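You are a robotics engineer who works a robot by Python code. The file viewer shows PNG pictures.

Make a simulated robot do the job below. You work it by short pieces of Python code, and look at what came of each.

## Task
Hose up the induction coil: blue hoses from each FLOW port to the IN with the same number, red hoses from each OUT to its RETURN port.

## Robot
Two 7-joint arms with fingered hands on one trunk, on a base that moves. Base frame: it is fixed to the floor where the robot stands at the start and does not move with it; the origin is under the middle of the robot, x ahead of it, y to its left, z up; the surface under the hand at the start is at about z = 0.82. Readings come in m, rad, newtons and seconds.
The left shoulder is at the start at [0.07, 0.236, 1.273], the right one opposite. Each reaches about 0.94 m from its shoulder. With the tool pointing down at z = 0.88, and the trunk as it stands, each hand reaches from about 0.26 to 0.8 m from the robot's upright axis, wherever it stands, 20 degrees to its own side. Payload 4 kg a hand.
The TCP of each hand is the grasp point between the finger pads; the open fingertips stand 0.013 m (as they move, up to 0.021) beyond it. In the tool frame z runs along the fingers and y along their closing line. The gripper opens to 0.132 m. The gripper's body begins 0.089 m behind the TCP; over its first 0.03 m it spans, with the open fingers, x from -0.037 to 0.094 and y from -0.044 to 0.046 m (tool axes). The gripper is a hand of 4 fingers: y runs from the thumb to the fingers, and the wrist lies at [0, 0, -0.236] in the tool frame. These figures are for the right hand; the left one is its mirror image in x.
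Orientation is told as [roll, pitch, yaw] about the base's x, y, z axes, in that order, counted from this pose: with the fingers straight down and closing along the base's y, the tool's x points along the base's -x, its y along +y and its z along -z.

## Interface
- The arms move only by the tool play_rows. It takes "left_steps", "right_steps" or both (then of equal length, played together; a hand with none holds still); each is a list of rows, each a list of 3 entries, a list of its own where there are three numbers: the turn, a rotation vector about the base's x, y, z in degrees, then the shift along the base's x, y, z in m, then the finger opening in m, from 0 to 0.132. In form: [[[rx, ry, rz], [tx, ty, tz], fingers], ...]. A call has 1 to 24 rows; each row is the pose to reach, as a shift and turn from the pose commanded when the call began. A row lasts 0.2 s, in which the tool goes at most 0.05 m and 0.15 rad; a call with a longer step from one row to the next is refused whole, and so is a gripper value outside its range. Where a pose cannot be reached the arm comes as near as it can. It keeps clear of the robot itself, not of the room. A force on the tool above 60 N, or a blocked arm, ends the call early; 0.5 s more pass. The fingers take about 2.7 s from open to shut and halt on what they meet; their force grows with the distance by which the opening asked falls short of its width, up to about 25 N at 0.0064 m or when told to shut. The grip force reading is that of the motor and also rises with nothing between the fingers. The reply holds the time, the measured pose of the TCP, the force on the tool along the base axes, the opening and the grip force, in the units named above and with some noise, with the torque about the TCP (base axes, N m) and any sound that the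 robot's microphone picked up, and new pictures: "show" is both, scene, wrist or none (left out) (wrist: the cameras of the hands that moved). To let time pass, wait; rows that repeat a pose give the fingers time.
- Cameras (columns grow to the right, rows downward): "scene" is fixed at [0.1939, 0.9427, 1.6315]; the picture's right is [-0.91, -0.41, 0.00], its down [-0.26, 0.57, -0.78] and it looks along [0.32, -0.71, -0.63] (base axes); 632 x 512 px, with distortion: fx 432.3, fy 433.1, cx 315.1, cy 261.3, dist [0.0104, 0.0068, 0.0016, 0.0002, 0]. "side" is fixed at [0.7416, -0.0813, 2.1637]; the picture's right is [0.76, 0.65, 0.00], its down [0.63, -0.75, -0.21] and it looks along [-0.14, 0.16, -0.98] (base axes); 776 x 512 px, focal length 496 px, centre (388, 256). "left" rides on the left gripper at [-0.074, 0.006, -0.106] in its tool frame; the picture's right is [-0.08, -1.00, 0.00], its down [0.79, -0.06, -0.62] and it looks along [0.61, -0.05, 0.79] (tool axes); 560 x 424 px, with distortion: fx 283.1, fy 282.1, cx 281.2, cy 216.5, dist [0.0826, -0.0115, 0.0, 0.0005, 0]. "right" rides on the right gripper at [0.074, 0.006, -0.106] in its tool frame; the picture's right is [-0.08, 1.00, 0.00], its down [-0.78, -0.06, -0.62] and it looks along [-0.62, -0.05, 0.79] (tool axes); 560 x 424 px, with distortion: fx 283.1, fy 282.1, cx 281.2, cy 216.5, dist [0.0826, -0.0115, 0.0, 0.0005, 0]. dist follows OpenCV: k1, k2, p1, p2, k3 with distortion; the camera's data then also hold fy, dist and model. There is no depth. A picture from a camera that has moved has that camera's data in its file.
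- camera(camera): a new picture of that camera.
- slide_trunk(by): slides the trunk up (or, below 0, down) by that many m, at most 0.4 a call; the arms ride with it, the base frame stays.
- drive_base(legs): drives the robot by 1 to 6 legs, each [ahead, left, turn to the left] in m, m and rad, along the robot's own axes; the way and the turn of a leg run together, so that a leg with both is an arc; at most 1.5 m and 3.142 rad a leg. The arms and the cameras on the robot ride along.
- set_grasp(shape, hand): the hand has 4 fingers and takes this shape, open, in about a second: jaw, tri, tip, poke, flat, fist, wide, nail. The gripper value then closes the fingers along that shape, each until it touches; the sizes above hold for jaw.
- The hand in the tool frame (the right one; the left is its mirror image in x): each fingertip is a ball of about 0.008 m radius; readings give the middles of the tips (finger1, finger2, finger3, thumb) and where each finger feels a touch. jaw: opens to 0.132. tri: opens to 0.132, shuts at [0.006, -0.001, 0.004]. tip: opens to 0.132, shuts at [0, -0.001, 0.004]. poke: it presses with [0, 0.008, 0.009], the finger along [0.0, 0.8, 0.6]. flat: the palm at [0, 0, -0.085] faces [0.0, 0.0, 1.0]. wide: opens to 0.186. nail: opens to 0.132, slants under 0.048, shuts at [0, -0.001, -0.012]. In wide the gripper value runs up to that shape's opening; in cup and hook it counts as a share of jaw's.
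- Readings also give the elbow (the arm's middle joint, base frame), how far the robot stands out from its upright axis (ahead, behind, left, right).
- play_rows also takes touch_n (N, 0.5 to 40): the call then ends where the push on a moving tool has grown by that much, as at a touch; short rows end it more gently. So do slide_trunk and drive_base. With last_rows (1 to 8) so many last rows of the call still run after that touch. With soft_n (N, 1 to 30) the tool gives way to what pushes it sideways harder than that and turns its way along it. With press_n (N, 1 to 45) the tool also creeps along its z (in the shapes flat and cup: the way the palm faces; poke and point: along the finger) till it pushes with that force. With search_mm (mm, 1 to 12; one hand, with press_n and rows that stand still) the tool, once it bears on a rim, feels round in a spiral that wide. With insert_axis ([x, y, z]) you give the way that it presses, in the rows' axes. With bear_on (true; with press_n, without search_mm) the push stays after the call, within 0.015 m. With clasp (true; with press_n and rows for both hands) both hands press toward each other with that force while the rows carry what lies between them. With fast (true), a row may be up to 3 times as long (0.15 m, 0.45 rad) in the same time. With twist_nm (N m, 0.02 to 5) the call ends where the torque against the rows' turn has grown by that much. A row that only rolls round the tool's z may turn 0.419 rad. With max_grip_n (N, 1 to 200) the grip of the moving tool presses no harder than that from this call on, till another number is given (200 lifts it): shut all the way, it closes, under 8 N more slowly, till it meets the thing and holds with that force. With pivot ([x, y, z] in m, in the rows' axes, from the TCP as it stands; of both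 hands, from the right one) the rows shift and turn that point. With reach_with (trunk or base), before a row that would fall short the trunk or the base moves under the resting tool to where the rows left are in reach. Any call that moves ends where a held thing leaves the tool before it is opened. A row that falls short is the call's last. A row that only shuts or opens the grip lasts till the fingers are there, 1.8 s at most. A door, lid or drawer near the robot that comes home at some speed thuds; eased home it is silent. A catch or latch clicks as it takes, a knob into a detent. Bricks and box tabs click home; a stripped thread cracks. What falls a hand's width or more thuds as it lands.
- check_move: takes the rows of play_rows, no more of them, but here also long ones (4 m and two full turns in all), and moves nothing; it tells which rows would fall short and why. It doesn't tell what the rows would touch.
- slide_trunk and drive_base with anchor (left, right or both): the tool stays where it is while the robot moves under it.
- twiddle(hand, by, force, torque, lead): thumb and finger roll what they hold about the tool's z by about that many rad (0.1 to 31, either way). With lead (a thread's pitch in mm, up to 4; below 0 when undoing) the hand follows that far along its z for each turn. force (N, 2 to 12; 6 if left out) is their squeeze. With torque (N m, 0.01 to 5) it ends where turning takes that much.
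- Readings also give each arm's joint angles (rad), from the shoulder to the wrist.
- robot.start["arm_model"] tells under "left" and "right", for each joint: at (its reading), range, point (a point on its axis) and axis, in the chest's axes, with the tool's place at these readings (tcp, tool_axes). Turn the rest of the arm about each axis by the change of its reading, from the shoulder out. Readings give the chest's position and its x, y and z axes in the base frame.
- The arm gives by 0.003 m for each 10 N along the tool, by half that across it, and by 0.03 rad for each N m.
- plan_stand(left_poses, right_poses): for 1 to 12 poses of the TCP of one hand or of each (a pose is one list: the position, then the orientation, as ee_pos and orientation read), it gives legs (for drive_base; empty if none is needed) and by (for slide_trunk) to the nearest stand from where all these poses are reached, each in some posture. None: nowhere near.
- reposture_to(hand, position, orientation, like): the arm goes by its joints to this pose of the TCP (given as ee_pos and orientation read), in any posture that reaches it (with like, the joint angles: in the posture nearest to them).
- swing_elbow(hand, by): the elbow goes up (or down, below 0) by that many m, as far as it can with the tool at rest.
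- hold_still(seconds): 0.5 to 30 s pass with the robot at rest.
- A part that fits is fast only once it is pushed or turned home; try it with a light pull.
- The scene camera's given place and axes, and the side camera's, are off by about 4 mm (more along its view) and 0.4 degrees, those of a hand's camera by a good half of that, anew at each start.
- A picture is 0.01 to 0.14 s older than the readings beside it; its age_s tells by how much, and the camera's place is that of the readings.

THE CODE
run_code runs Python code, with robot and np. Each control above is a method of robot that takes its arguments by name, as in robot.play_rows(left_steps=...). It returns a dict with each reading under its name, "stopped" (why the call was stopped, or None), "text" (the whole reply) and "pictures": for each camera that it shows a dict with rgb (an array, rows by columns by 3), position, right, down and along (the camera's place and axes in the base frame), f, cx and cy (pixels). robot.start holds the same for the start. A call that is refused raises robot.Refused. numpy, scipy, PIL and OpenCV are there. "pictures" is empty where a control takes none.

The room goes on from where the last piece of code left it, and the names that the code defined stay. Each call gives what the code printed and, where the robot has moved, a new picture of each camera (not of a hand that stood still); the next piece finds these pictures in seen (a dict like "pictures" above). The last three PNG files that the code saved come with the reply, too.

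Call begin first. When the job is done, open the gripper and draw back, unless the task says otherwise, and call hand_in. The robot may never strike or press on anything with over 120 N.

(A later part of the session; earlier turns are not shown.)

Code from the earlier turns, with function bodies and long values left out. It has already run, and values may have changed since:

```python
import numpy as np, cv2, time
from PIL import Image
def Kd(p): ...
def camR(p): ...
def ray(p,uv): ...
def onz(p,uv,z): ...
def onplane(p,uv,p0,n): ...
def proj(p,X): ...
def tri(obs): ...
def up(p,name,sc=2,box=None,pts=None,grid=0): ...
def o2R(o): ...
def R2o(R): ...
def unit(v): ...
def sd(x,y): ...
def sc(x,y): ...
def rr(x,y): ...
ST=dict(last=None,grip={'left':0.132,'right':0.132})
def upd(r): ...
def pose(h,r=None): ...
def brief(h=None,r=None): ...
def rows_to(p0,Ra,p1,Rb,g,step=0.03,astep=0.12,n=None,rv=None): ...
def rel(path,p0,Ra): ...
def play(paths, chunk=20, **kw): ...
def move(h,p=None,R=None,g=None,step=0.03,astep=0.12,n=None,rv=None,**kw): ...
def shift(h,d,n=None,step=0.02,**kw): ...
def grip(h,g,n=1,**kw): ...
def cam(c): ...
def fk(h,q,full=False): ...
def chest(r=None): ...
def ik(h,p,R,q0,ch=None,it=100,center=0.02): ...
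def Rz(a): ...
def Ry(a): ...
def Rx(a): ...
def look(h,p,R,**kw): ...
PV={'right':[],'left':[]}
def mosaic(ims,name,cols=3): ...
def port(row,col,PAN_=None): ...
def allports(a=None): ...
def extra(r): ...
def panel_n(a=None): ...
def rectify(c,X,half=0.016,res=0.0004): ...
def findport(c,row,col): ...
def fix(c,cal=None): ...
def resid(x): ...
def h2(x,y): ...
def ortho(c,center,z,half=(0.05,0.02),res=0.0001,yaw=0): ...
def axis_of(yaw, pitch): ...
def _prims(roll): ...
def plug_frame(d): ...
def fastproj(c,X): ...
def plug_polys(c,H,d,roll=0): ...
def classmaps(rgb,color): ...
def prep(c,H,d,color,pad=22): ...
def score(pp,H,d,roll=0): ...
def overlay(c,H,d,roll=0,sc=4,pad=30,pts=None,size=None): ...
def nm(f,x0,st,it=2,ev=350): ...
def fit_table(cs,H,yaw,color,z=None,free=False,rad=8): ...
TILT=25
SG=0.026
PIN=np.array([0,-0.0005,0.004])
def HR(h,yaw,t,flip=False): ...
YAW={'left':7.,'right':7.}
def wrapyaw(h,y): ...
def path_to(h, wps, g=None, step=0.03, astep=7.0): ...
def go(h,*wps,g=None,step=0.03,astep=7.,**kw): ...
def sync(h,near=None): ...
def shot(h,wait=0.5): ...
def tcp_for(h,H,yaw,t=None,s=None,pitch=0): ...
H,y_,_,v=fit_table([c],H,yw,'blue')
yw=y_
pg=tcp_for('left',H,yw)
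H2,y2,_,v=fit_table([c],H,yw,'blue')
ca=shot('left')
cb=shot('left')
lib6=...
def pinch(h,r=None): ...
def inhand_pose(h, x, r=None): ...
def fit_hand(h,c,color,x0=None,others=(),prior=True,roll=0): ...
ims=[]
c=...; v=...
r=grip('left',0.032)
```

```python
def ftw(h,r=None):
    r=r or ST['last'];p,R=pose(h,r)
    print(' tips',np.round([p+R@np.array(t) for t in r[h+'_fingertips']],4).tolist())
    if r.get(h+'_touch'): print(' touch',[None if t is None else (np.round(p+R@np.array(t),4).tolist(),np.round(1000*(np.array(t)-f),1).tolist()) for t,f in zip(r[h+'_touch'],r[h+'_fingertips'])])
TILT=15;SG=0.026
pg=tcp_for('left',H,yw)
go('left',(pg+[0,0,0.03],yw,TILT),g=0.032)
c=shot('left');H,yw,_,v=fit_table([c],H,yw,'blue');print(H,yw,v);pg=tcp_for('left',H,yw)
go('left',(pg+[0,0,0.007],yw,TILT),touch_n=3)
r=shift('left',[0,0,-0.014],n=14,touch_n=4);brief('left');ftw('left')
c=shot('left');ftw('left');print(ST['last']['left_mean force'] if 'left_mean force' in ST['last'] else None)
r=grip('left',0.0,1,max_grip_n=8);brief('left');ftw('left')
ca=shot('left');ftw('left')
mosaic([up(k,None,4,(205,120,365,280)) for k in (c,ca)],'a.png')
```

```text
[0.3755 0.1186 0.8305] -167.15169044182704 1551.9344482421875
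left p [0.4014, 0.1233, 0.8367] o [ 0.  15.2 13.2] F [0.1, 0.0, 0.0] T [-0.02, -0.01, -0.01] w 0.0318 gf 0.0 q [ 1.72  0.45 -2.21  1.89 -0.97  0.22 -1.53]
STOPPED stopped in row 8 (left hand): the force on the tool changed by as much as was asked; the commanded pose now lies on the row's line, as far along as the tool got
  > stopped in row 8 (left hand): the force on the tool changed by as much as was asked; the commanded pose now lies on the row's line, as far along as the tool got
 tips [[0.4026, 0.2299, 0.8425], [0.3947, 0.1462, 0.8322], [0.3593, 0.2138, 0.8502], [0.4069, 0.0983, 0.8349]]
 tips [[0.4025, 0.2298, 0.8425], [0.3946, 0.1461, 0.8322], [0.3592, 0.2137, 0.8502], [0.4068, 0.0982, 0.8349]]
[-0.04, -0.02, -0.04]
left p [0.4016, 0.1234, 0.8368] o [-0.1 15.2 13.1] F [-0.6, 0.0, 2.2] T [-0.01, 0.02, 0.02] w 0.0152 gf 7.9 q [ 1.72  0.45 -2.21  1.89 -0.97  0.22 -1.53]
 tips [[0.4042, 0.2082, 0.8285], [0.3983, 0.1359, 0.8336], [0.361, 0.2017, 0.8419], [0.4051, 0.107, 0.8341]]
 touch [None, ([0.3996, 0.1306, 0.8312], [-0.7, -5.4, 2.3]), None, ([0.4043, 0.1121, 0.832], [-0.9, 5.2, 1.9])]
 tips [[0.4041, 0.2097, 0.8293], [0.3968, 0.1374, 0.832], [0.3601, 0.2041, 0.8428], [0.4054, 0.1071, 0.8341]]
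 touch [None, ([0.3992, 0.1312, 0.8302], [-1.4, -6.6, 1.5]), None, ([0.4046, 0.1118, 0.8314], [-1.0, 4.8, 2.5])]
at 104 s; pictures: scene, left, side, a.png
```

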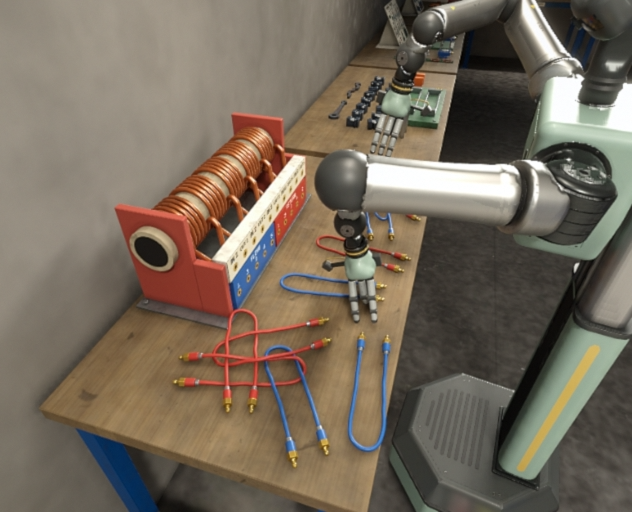

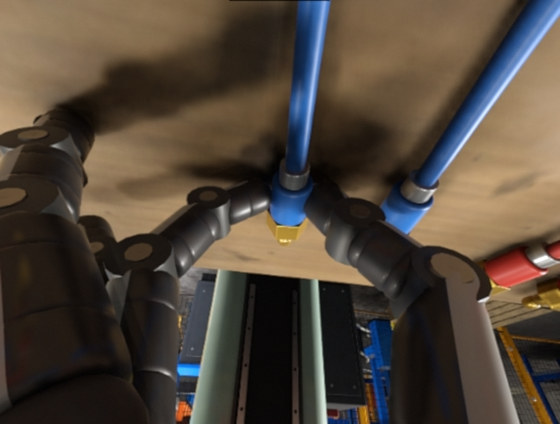

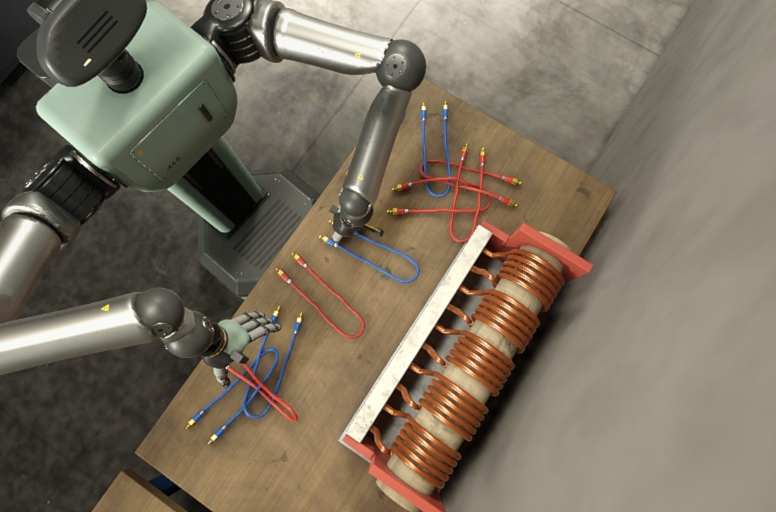

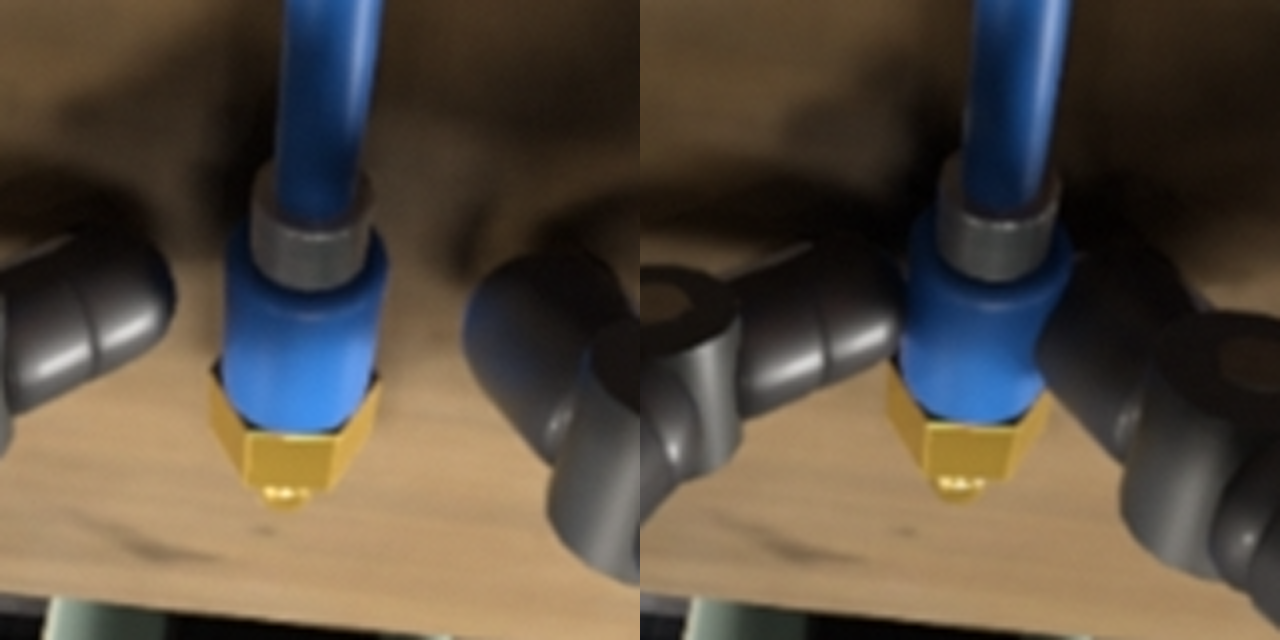

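```python
r=grip('left',0.03,2)
for k in range(6):
    r=upd(robot.play_rows(left_steps=[[[0,0,0],[0,0,-0.001],0.03]]*3))
    print(r['left_ee_pos'],r.get('left_mean force'),r['left_torque']);ftw('left')
    if r['left_force'][2]>7:break
c=shot('left')
mosaic([up(c,None,5,(185,140,385,260)),up(im_nail[0],None,5,(185,150,385,270)),up(im_tip[0],None,5,(185,140,385,260))],'a.png',1)
shift('left',[0,0,0.004])
```

```text
[0.4015, 0.1238, 0.8363] [0.28, 0.75, 3.83] [-0.1, 0.0, -0.01]
 tips [[0.4031, 0.2289, 0.8415], [0.3952, 0.1464, 0.832], [0.3596, 0.2199, 0.8532], [0.406, 0.0999, 0.8328]]
 touch [None, None, None, ([0.41, 0.098, 0.8214], [-6.3, -2.7, 10.1])]
[0.4016, 0.1236, 0.8362] [-0.29, 1.97, 7.34] [-0.08, -0.03, 0.0]
 tips [[0.4032, 0.2287, 0.8414], [0.3953, 0.1462, 0.8319], [0.3596, 0.2197, 0.8531], [0.4061, 0.0997, 0.8327]]
 touch [None, ([0.3975, 0.1461, 0.821], [-4.9, -0.5, 9.9]), None, ([0.4101, 0.0981, 0.8204], [-6.6, -2.4, 11.0])]
at 109 s; pictures: scene, left, side, a.png
```

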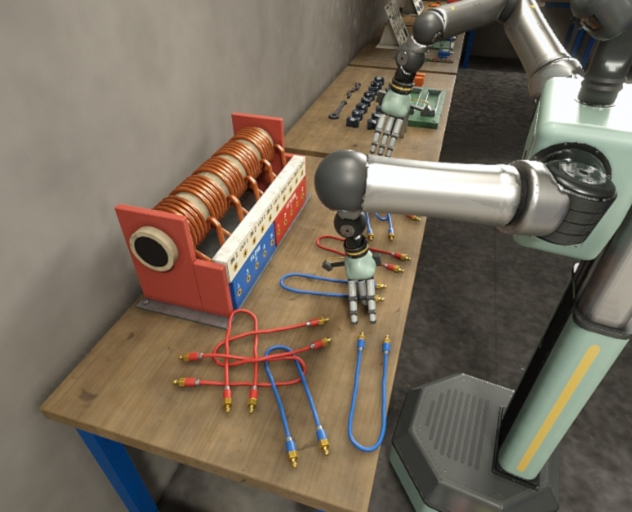

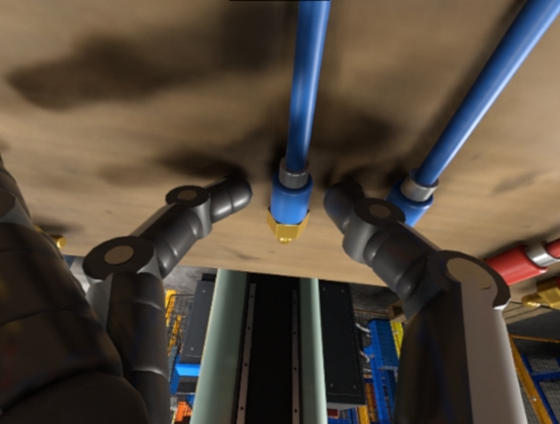

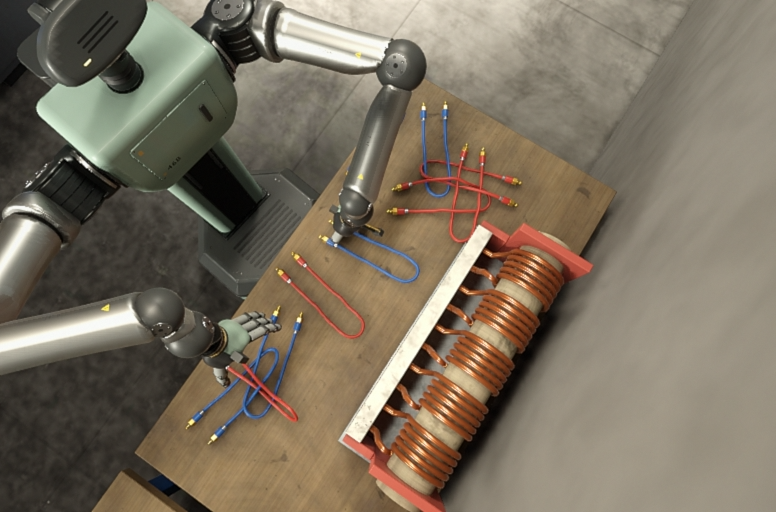

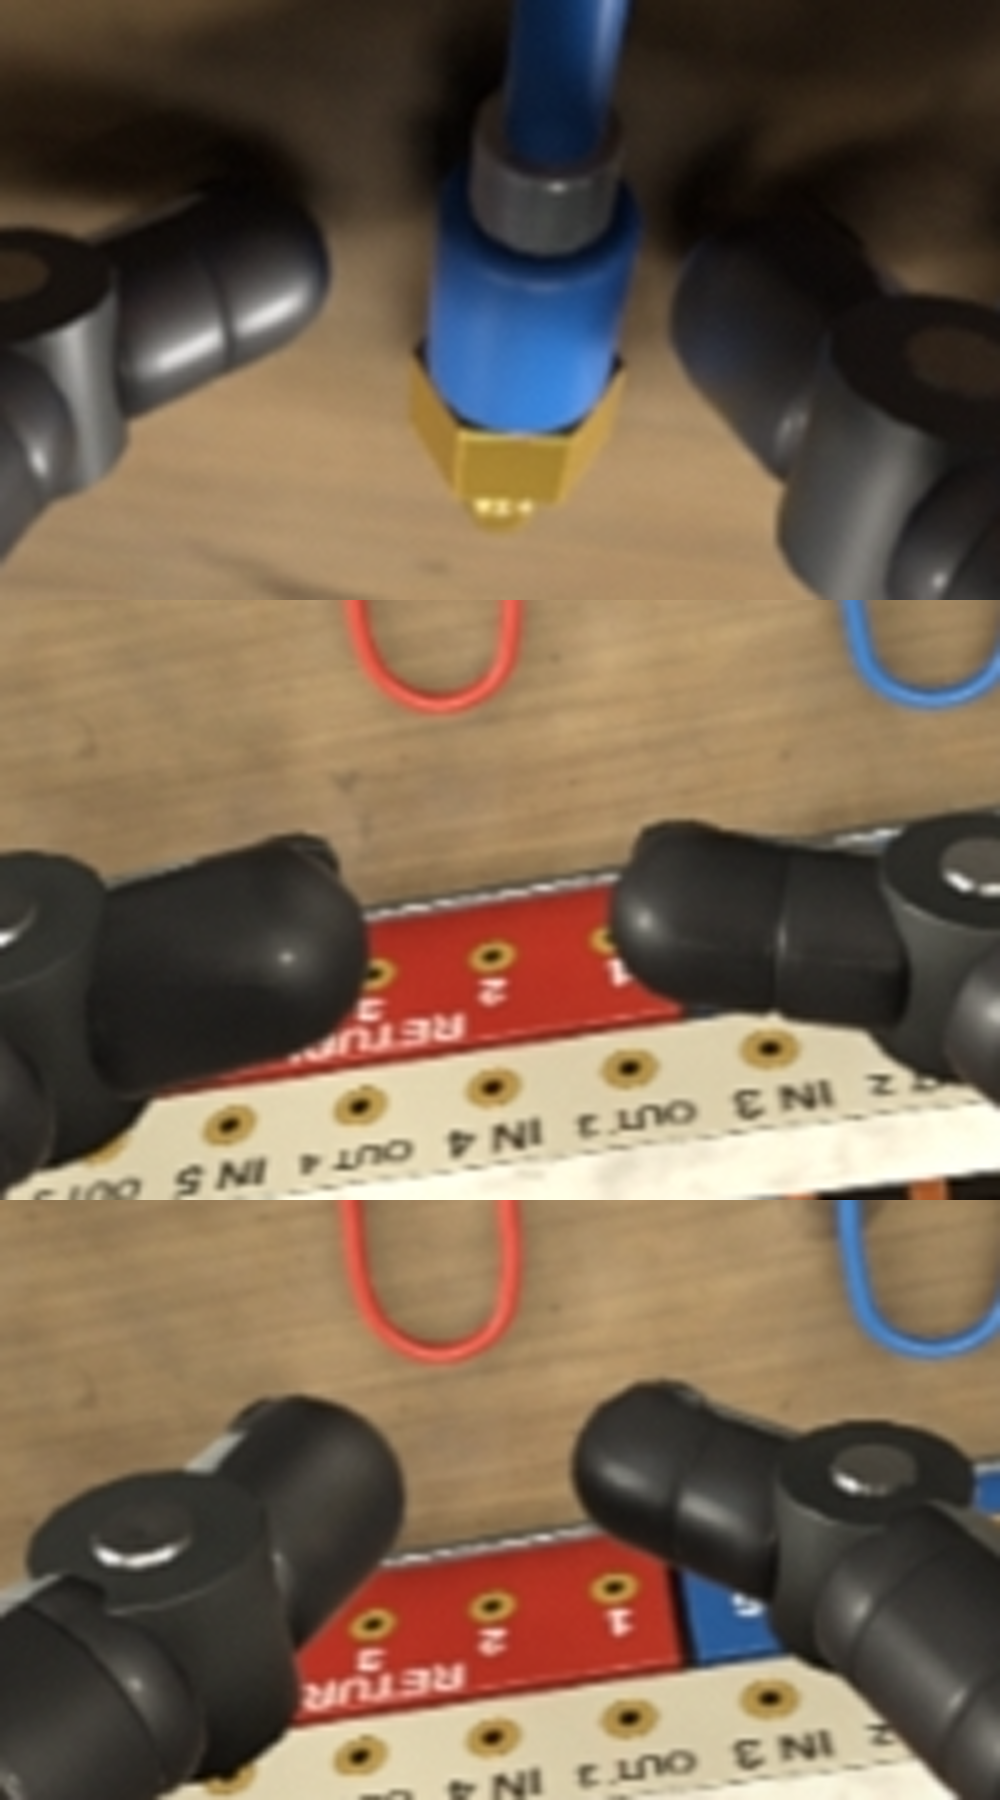

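```python
shift('left',[0,0,0.05])
r=upd(robot.set_grasp(shape='nail',hand='left'));ST['grip']['left']=0.132
for g,kw,n in [(0.03,{},3),(0.014,{},3),(0.0,dict(max_grip_n=10),12)]:
    r=grip('left',g,1,**kw);print(g,r['clock'],r['left_grip_width'],r['left_grip_force'],r['left_fingertips'])
    for k in range(n):
        r=upd(robot.hold_still(seconds=0.5));print('   ',r['clock'],r['left_grip_width'],r['left_grip_force'],r['left_fingertips'][:2],r.get('left_touch'))
c=shot('left');up(c,'a.png',5,(185,150,385,270))
r=grip('left',0.03)
```

```text
0.03 113.4 0.0331 0.1 [[-0.0233, 0.1019, -0.0119], [0.0, 0.0232, -0.0107], [0.0227, 0.1031, -0.0116], [0.0006, -0.0298, -0.0108]]
    113.9 0.03 0.1 [[-0.0233, 0.1019, -0.0119], [0.0007, 0.0228, -0.0105]] None
    114.4 0.03 0.1 [[-0.0233, 0.1019, -0.0119], [0.0007, 0.0228, -0.0105]] None
    114.9 0.03 0.1 [[-0.0233, 0.1019, -0.0119], [0.0007, 0.0228, -0.0105]] None
0.014 116.2 0.0148 0.0 [[-0.0229, 0.1036, -0.013], [0.0003, 0.0152, -0.0113], [0.0227, 0.1031, -0.0116], [0.0008, -0.017, -0.0121]]
    116.8 0.0141 0.0 [[-0.023, 0.1013, -0.011], [0.0003, 0.0152, -0.0113]] None
    117.3 0.014 0.0 [[-0.023, 0.1013, -0.011], [0.0003, 0.0152, -0.0113]] None
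    117.8 0.014 0.0 [[-0.023, 0.1013, -0.011], [0.0003, 0.0152, -0.0113]] None
0.0 119.1 0.0 9.8 [[-0.0228, 0.099, -0.0094], [0.0004, 0.0045, -0.0114], [0.023, 0.1002, -0.0101], [-0.0001, -0.0092, -0.0135]]
    119.6 0.0 9.9 [[-0.0235, 0.0876, -0.0008], [0.0004, 0.0045, -0.0114]] None
    120.1 0.0 9.9 [[-0.0232, 0.0789, 0.0025], [0.0004, 0.0045, -0.0114]] None
    120.6 0.0 10.4 [[-0.0238, 0.0772, 0.0036], [0.0004, 0.0045, -0.0114]] None
    121.1 0.0 10.3 [[-0.0238, 0.0772, 0.0036], [0.0004, 0.0045, -0.0114]] None
    121.6 0.0 9.7 [[-0.0238, 0.0772, 0.0036], [0.0004, 0.0045, -0.0114]] None
    122.1 0.0 9.5 [[-0.0238, 0.0772, 0.0036], [0.0004, 0.0045, -0.0114]] None
    122.6 0.0 10.1 [[-0.0238, 0.0772, 0.0036], [0.0004, 0.0045, -0.0114]] None
    123.2 0.0 9.7 [[-0.0238, 0.0772, 0.0036], [0.0004, 0.0045, -0.0114]] None
    123.7 0.0 10.2 [[-0.0238, 0.0772, 0.0036], [0.0004, 0.0045, -0.0114]] None
    124.2 0.0 10.2 [[-0.0238, 0.0772, 0.0036], [0.0004, 0.0045, -0.0114]] None
    124.7 0.0 10.2 [[-0.0238, 0.0772, 0.0036], [0.0004, 0.0045, -0.0114]] None
    125.2 0.0 10.4 [[-0.0238, 0.0772, 0.0036], [0.0004, 0.0045, -0.0114]] None
at 127 s; pictures: scene, left, side, a.png
```

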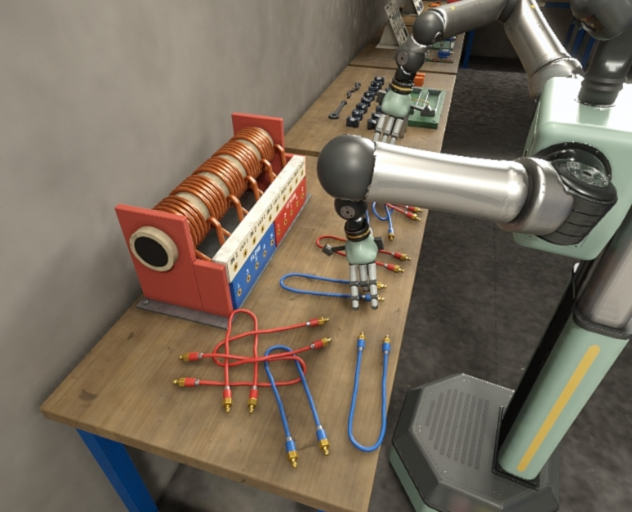

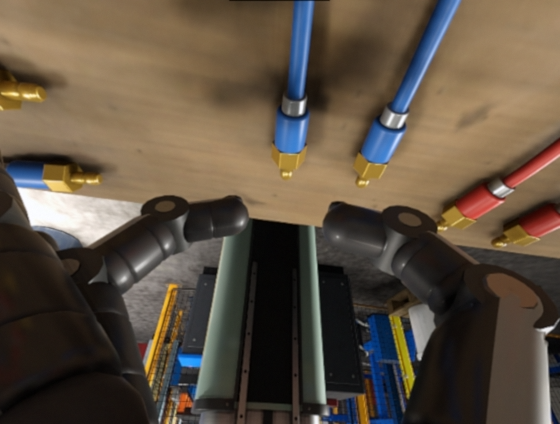

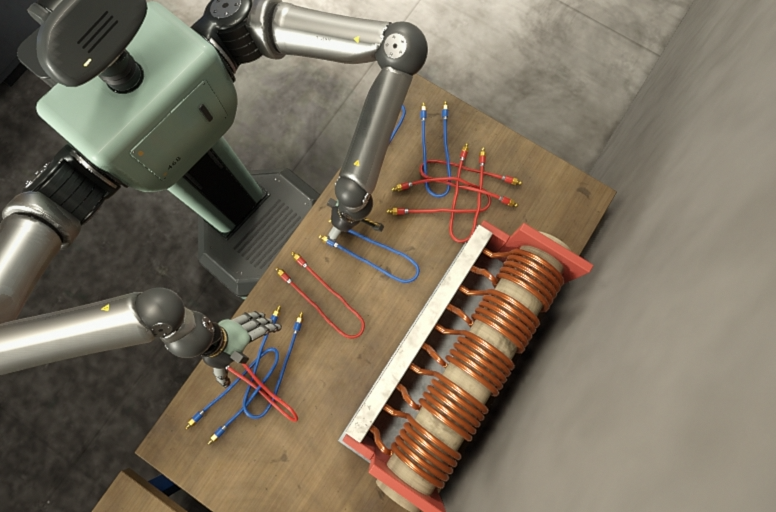

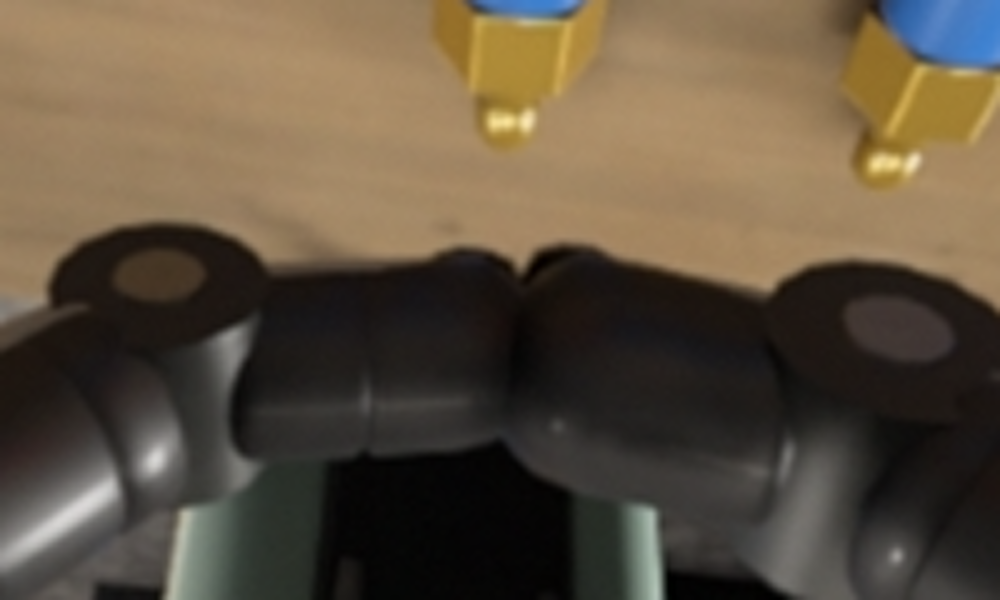

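```python
TILT=10;SG=0.029;PIN=np.array([0,-0.001,-0.0115]);ZT=0.8208;ZA=0.830
pg=tcp_for('left',H,yw)
go('left',(pg+[0,0,0.03],yw,TILT),g=0.028)
c=shot('left');H,yw,_,v=fit_table([c],H,yw,'blue');print(H,yw,v);pg=tcp_for('left',H,yw);print(pg)
go('left',(pg+[0,0,0.006],yw,TILT),touch_n=3)
r=upd(robot.play_rows(left_steps=[[[0,0,0],[0,0,0],0.028]]*10,press_n=3));brief('left');ftw('left')
c=shot('left',0)
r=grip('left',0.0,1,max_grip_n=10,press_n=3);brief('left');ftw('left')
r=shift('left',[0,0,0.03],n=5);brief('left');ftw('left')
ca=shot('left',1.0);brief('left');ftw('left')
mosaic([up(k,None,4,(205,130,365,290)) for k in (c,ca)],'a.png')
```

```text
[0.3791 0.1145 0.83  ] -166.7583168130676 1589.1903076171875
[0.4052 0.1217 0.8187]
STOPPED stopped in row 1 (left hand): the force on the tool changed by as much as was asked; the commanded pose now lies on the row's line, as far along as the tool got
  > stopped in row 1 (left hand): the force on the tool changed by as much as was asked; the commanded pose now lies on the row's line, as far along as the tool got
left p [0.4029, 0.123, 0.8203] o [-0.2  9.7 12.9] F [-0.3, -0.2, 0.0] T [-0.02, -0.01, -0.01] w 0.0279 gf 0.1 q [ 1.69  0.45 -2.21  1.93 -0.97  0.07 -1.49]
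 tips [[0.4044, 0.2277, 0.828], [0.3997, 0.1453, 0.8307], [0.3599, 0.2187, 0.8352], [0.4107, 0.0996, 0.8334]]
 touch [None, None, None, ([0.4176, 0.0721, 0.8332], [-0.6, -28.3, 0.1])]
left p [0.4037, 0.1229, 0.8197] o [ 0.4  9.6 13.2] F [0.0, 1.6, 5.7] T [0.38, 0.04, 0.0] w 0.0153 gf 5.4 q [ 1.69  0.44 -2.21  1.93 -0.98  0.08 -1.49]
 tips [[0.4043, 0.2257, 0.8263], [0.4022, 0.137, 0.8308], [0.3614, 0.2061, 0.8269], [0.4098, 0.1042, 0.8322]]
 touch [([0.405, 0.226, 0.821], [-1.6, 0.1, 5.1]), ([0.403, 0.1322, 0.8304], [0.3, -4.8, 0.4]), ([0.3611, 0.2054, 0.8202], [-0.6, -0.7, 6.7]), ([0.4096, 0.1117, 0.8284], [-2.1, 7.3, 3.5])]
left p [0.4032, 0.1218, 0.8485] o [-0.2  9.7 13.1] F [0.6, 0.4, -0.8] T [0.01, 0.0, 0.04] w 0.0117 gf 10.2 q [ 1.74  0.47 -2.17  1.98 -1.01  0.11 -1.47]
 tips [[0.4059, 0.2094, 0.843], [0.4019, 0.1349, 0.8591], [0.3614, 0.1971, 0.8513], [0.4089, 0.1055, 0.86]]
 touch [None, ([0.4001, 0.1293, 0.8534], [2.0, -5.0, 6.2]), None, ([0.4035, 0.1102, 0.8534], [3.0, 5.8, 7.2])]
left p [0.4033, 0.1219, 0.8485] o [-0.2  9.7 12.9] F [-0.3, -0.9, -1.0] T [0.03, 0.03, 0.01] w 0.0117 gf 9.3 q [ 1.74  0.47 -2.17  1.98 -1.01  0.11 -1.47]
 tips [[0.4065, 0.2087, 0.8427], [0.4021, 0.135, 0.8591], [0.3621, 0.1933, 0.8484], [0.409, 0.1056, 0.86]]
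 touch [None, ([0.4007, 0.1296, 0.8536], [1.5, -4.9, 5.9]), None, ([0.4037, 0.1113, 0.8535], [2.7, 6.8, 7.0])]
at 136 s; pictures: scene, left, side, a.png
```

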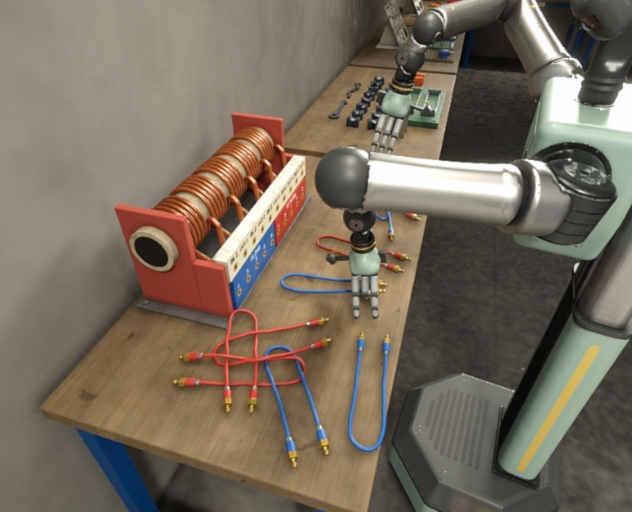

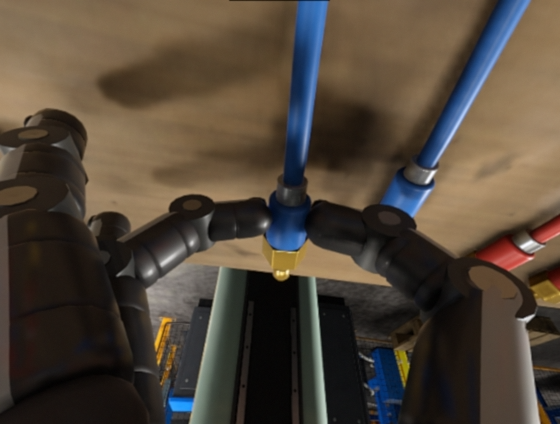

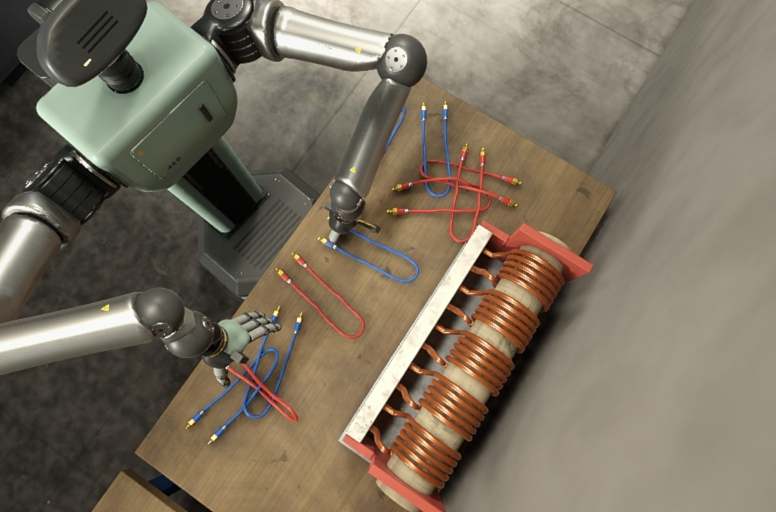

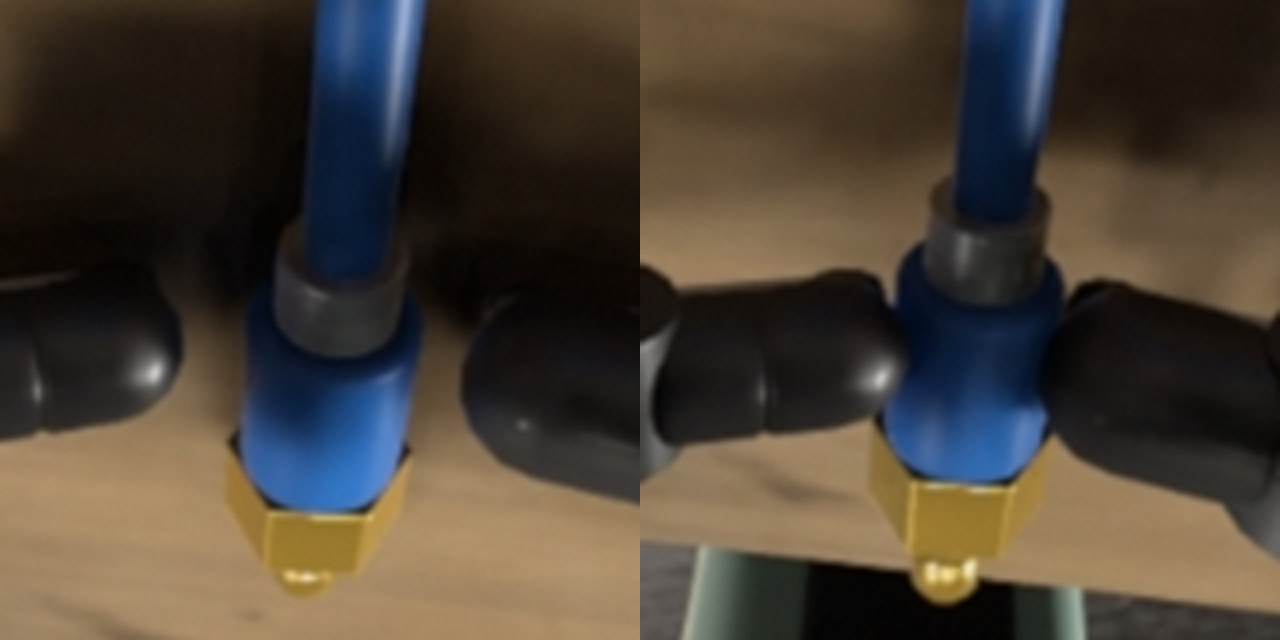

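```python
r=shift('left',[0.02,0,0.03],n=5)
go('right',([0.40,-0.12,1.02],70,20),([0.33,0.0,0.93],70,25))
cr=shot('right');cl=shot('left',0);brief('left');ftw('left')
xh,v=fit_hand('left',cl,'blue',x0=[29,0,-5,0,5],others=[cr],prior=False);print(xh,v)
Hh,d=inhand_pose('left',xh,cl['r'])
mosaic([overlay(k,Hh,d,size=(160,160)) for k in (cl,cr)],'a.png')
```

```text
left p [0.4221, 0.1234, 0.878] o [-0.2  9.7 12.9] F [0.4, -0.1, 0.2] T [-0.02, -0.02, 0.02] w 0.0116 gf 10.1 q [ 1.81  0.48 -2.14  1.96 -1.05  0.2  -1.48]
 tips [[0.4261, 0.2056, 0.8717], [0.4209, 0.1365, 0.8886], [0.3812, 0.1941, 0.8786], [0.4278, 0.1071, 0.8895]]
 touch [None, ([0.4194, 0.1313, 0.8833], [1.6, -4.7, 5.7]), None, ([0.4239, 0.112, 0.8834], [1.6, 5.7, 6.5])]
[27.8494  1.2567 -5.5216  0.5938  8.3515] 740.8557739257812
at 142 s; pictures: scene, right, left, side, a.png
```

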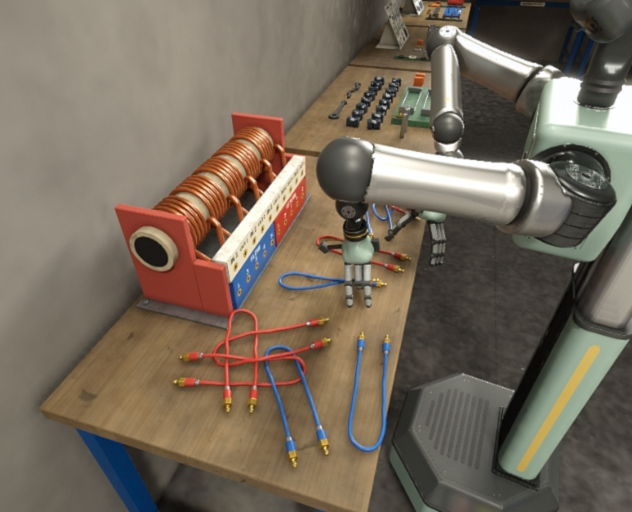

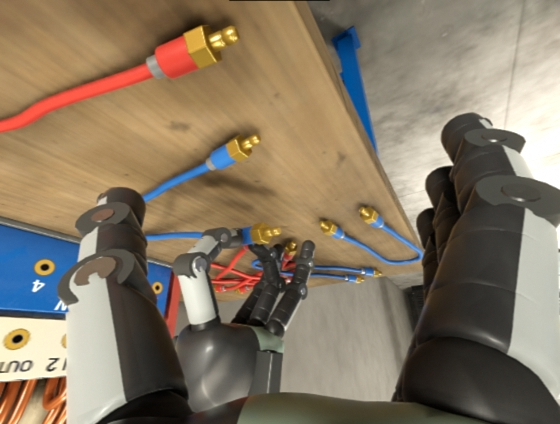

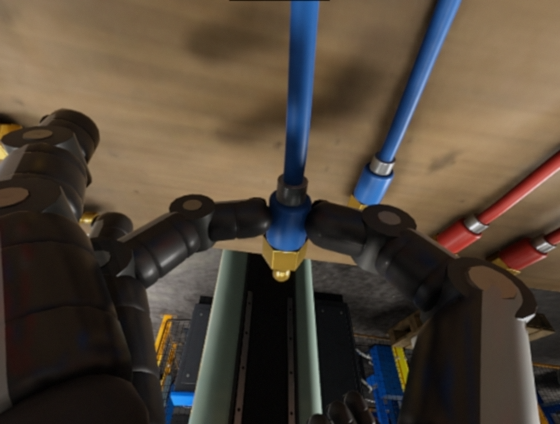

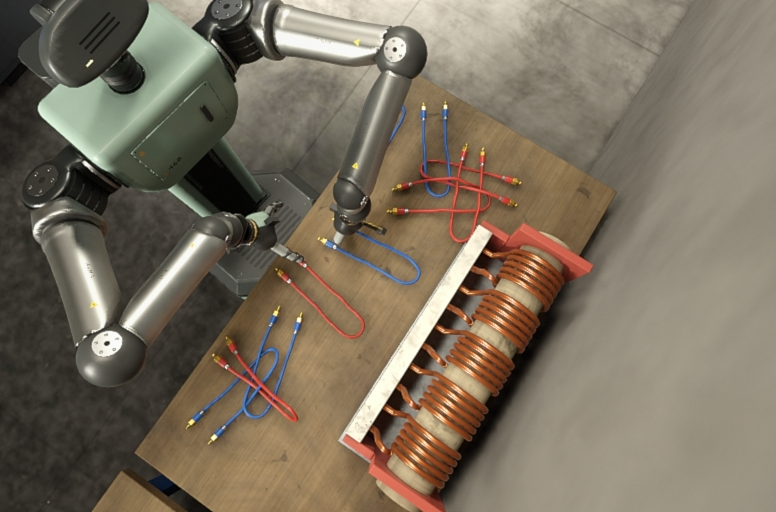

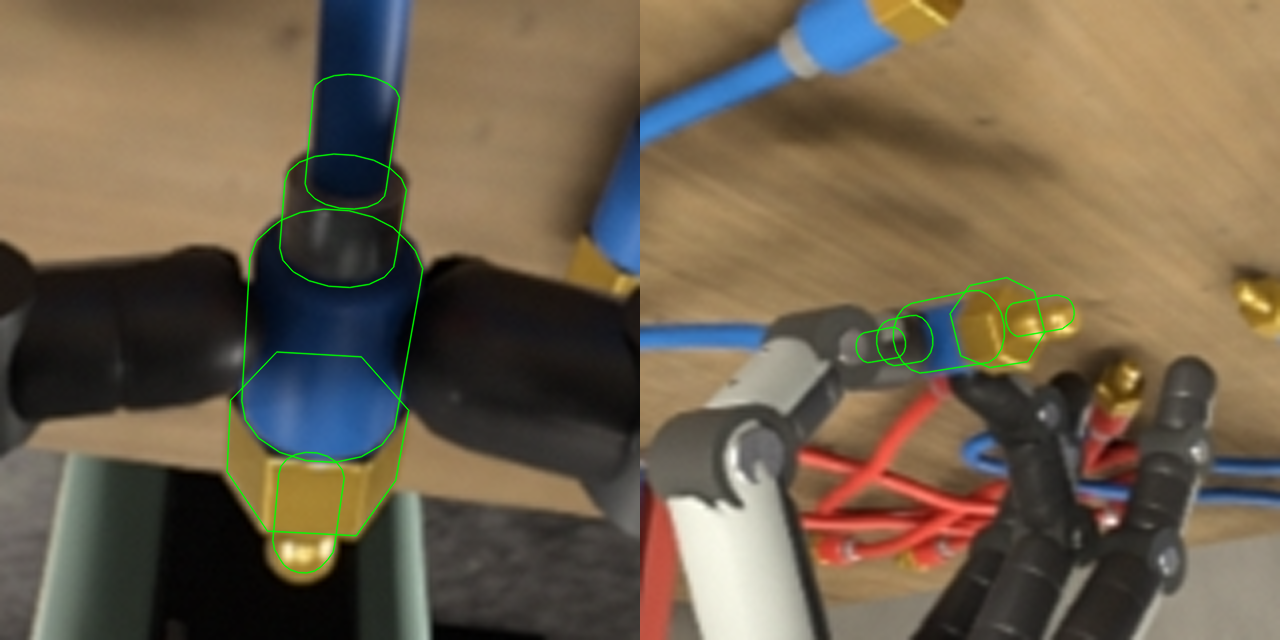

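```python
go('right',([0.42,-0.08,1.0],90,35),([0.455,-0.02,0.98],103,48))
cr=shot('right');p,R=pose('left')
gx=np.arange(-0.11,0.11,0.0003);gz=np.arange(-0.22,0.03,0.0003);X,Z=np.meshgrid(gx,gz)
uv=proj(cr,p+np.c_[X.ravel(),0*X.ravel()-0.02,Z.ravel()]@R.T).astype(np.float32).reshape(*X.shape,2)
im=cv2.remap(cr['rgb'],uv[...,0],uv[...,1],cv2.INTER_CUBIC)
for x_ in np.arange(-0.1,0.11,0.02):
    k=int((x_+0.11)/0.0003);cv2.line(im,(k,0),(k,2000),(255,255,0),1);cv2.putText(im,'%d'%round(x_*1000),(k,15),0,.45,(255,255,0))
for z_ in np.arange(-0.2,0.03,0.02):
    k=int((z_+0.22)/0.0003);cv2.line(im,(0,k),(2000,k),(255,255,0),1);cv2.putText(im,'%d'%round(z_*1000),(0,k),0,.45,(255,255,0))
Image.fromarray(im).save('a.png')
n,u=panel_n();cc=fix(PV['left'][1]);g1=np.arange(-0.14,0.14,0.0004);g2=np.arange(1.02,0.81,-0.0004);U,Z=np.meshgrid(g1,g2)
P0=port(0,2);P0[2]=0
uv=proj(cc,P0+U.reshape(-1,1)*u+Z.reshape(-1,1)*np.array([0,0,1.])).astype(np.float32).reshape(*U.shape,2)
im=cv2.remap(cc['rgb'],uv[...,0],uv[...,1],cv2.INTER_CUBIC)
for z_ in np.arange(0.82,1.02,0.02):
    k=int((1.02-z_)/0.0004);cv2.line(im,(0,k),(300,k),(0,255,0),1);cv2.putText(im,'%.2f'%z_,(0,k),0,.45,(0,255,0))
Image.fromarray(im).save('b.png')
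```

```text
at 144 s; pictures: scene, right, side, a.png, b.png
```

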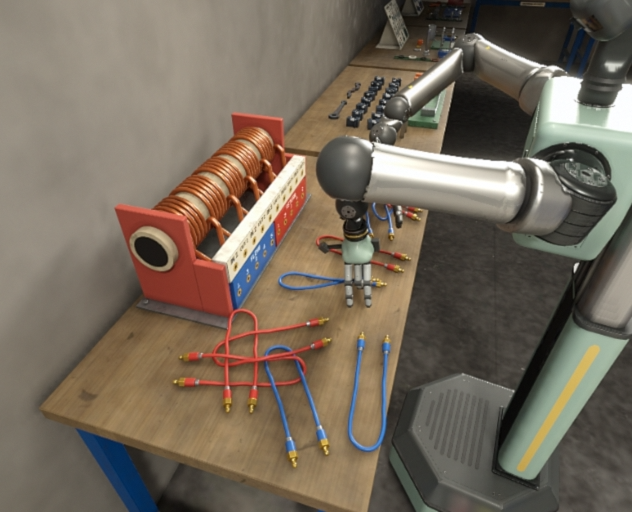

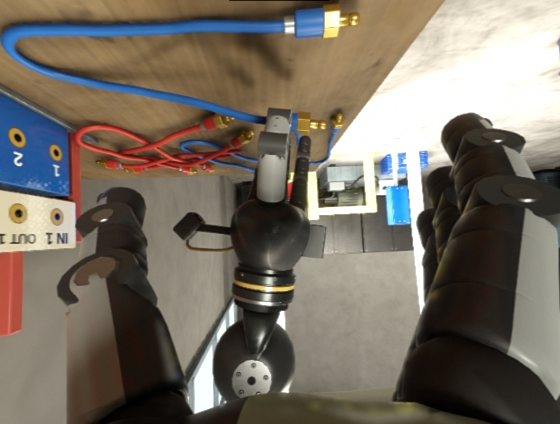

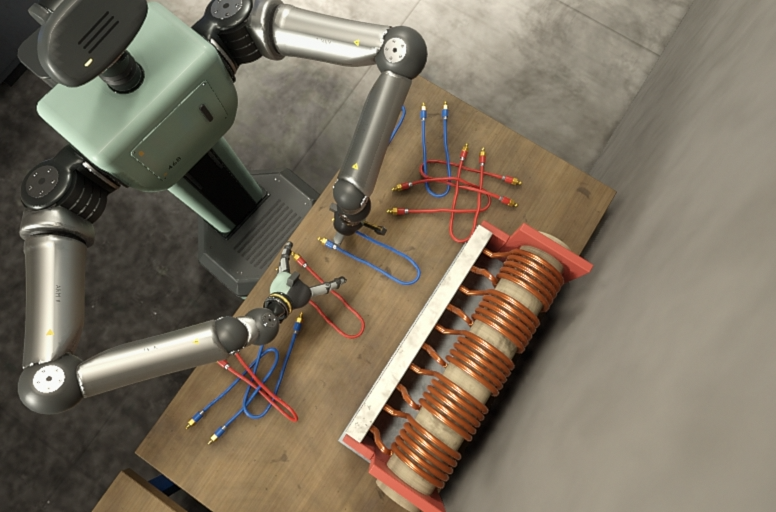

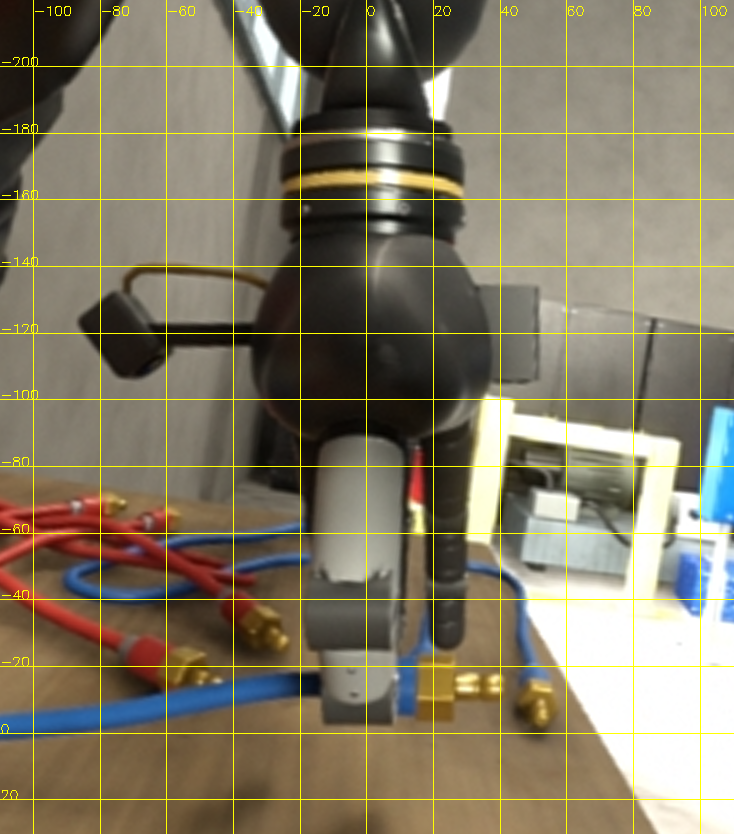

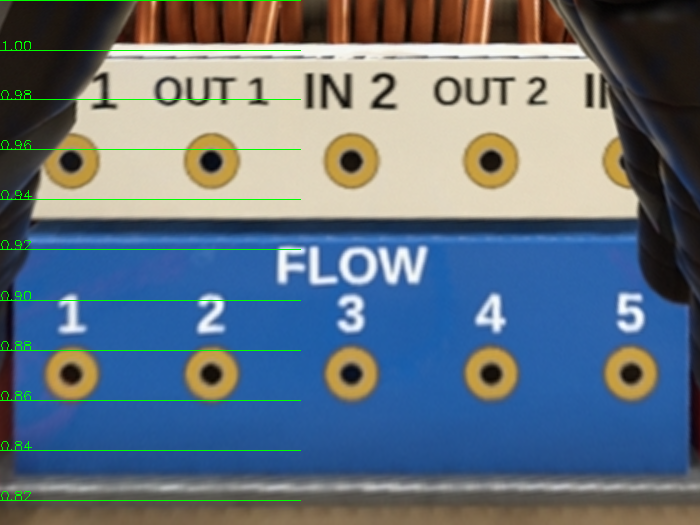

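```python
go('right',([0.42,-0.2,1.05],85,45))
r=grip('left',0.0,3,max_grip_n=15);ftw('left');brief('left')
ims=[];ims2=[]
for p in ([0.48,0.13,1.0],[0.48,0.12,1.15]):
    go('left',(p,YAW['left'],10),step=0.02)
    cl=shot('left',1.0);brief('left');ftw('left');print(ST['last'].get('left_mean force'))
    xh,v=fit_hand('left',cl,'blue',x0=[28,1,-5,0,8]);print(xh,v)
    ims.append(overlay(cl,*inhand_pose('left',xh,cl['r']),size=(120,120)));ims2.append(shot('right',0)['rgb'])
mosaic(ims,'a.png');mosaic(ims2,'b.png')
```

```text
tips [[0.4273, 0.2042, 0.8708], [0.4214, 0.1345, 0.8897], [0.3821, 0.1933, 0.8792], [0.4287, 0.1063, 0.8901]]
 touch [None, ([0.4214, 0.1288, 0.8831], [0.1, -5.5, 6.8]), None, ([0.425, 0.1118, 0.8824], [1.0, 6.2, 8.0])]
left p [0.423, 0.1226, 0.8786] o [-0.2  9.7 12.9] F [0.4, 0.4, -0.3] T [0.03, 0.03, 0.01] w 0.0105 gf 15.3 q [ 1.81  0.48 -2.14  1.96 -1.05  0.2  -1.48]
left p [0.4813, 0.1292, 0.9987] o [ 0.1 10.1 13.1] F [1.1, 0.5, -0.5] T [0.03, 0.01, -0.01] w 0.0104 gf 14.8 q [ 2.02  0.47 -2.07  1.82 -1.21  0.49 -1.61]
 tips [[0.4854, 0.2109, 0.9912], [0.4798, 0.141, 1.0099], [0.4402, 0.1998, 0.9999], [0.4871, 0.1129, 1.0101]]
 touch [None, ([0.4805, 0.136, 1.0037], [-0.7, -5.1, 6.2]), None, ([0.4838, 0.1183, 1.0045], [1.0, 6.0, 5.9])]
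[-0.08, 0.22, -0.6]
[28.4147  2.3297 -6.0825  0.4989  6.0735] 1010.0335627812104
left p [0.4807, 0.119, 1.1499] o [ 0.1 10.1 13.1] F [0.2, 0.1, -0.2] T [-0.03, 0.0, 0.0] w 0.0103 gf 14.9 q [ 2.37  0.39 -2.12  1.75 -1.27  0.85 -1.66]
 tips [[0.4848, 0.2007, 1.1424], [0.4793, 0.1326, 1.161], [0.4396, 0.1896, 1.1511], [0.4865, 0.1027, 1.1613]]
 touch [None, ([0.4792, 0.1258, 1.1546], [0.4, -6.6, 6.6]), None, ([0.4839, 0.1084, 1.1553], [0.2, 6.2, 6.1])]
[0.15, 0.03, -0.66]
[27.5049 -0.1793 -4.3792  0.527   6.8223] 1362.877591658108
at 153 s; pictures: scene, right, left, side, a.png, b.png
```

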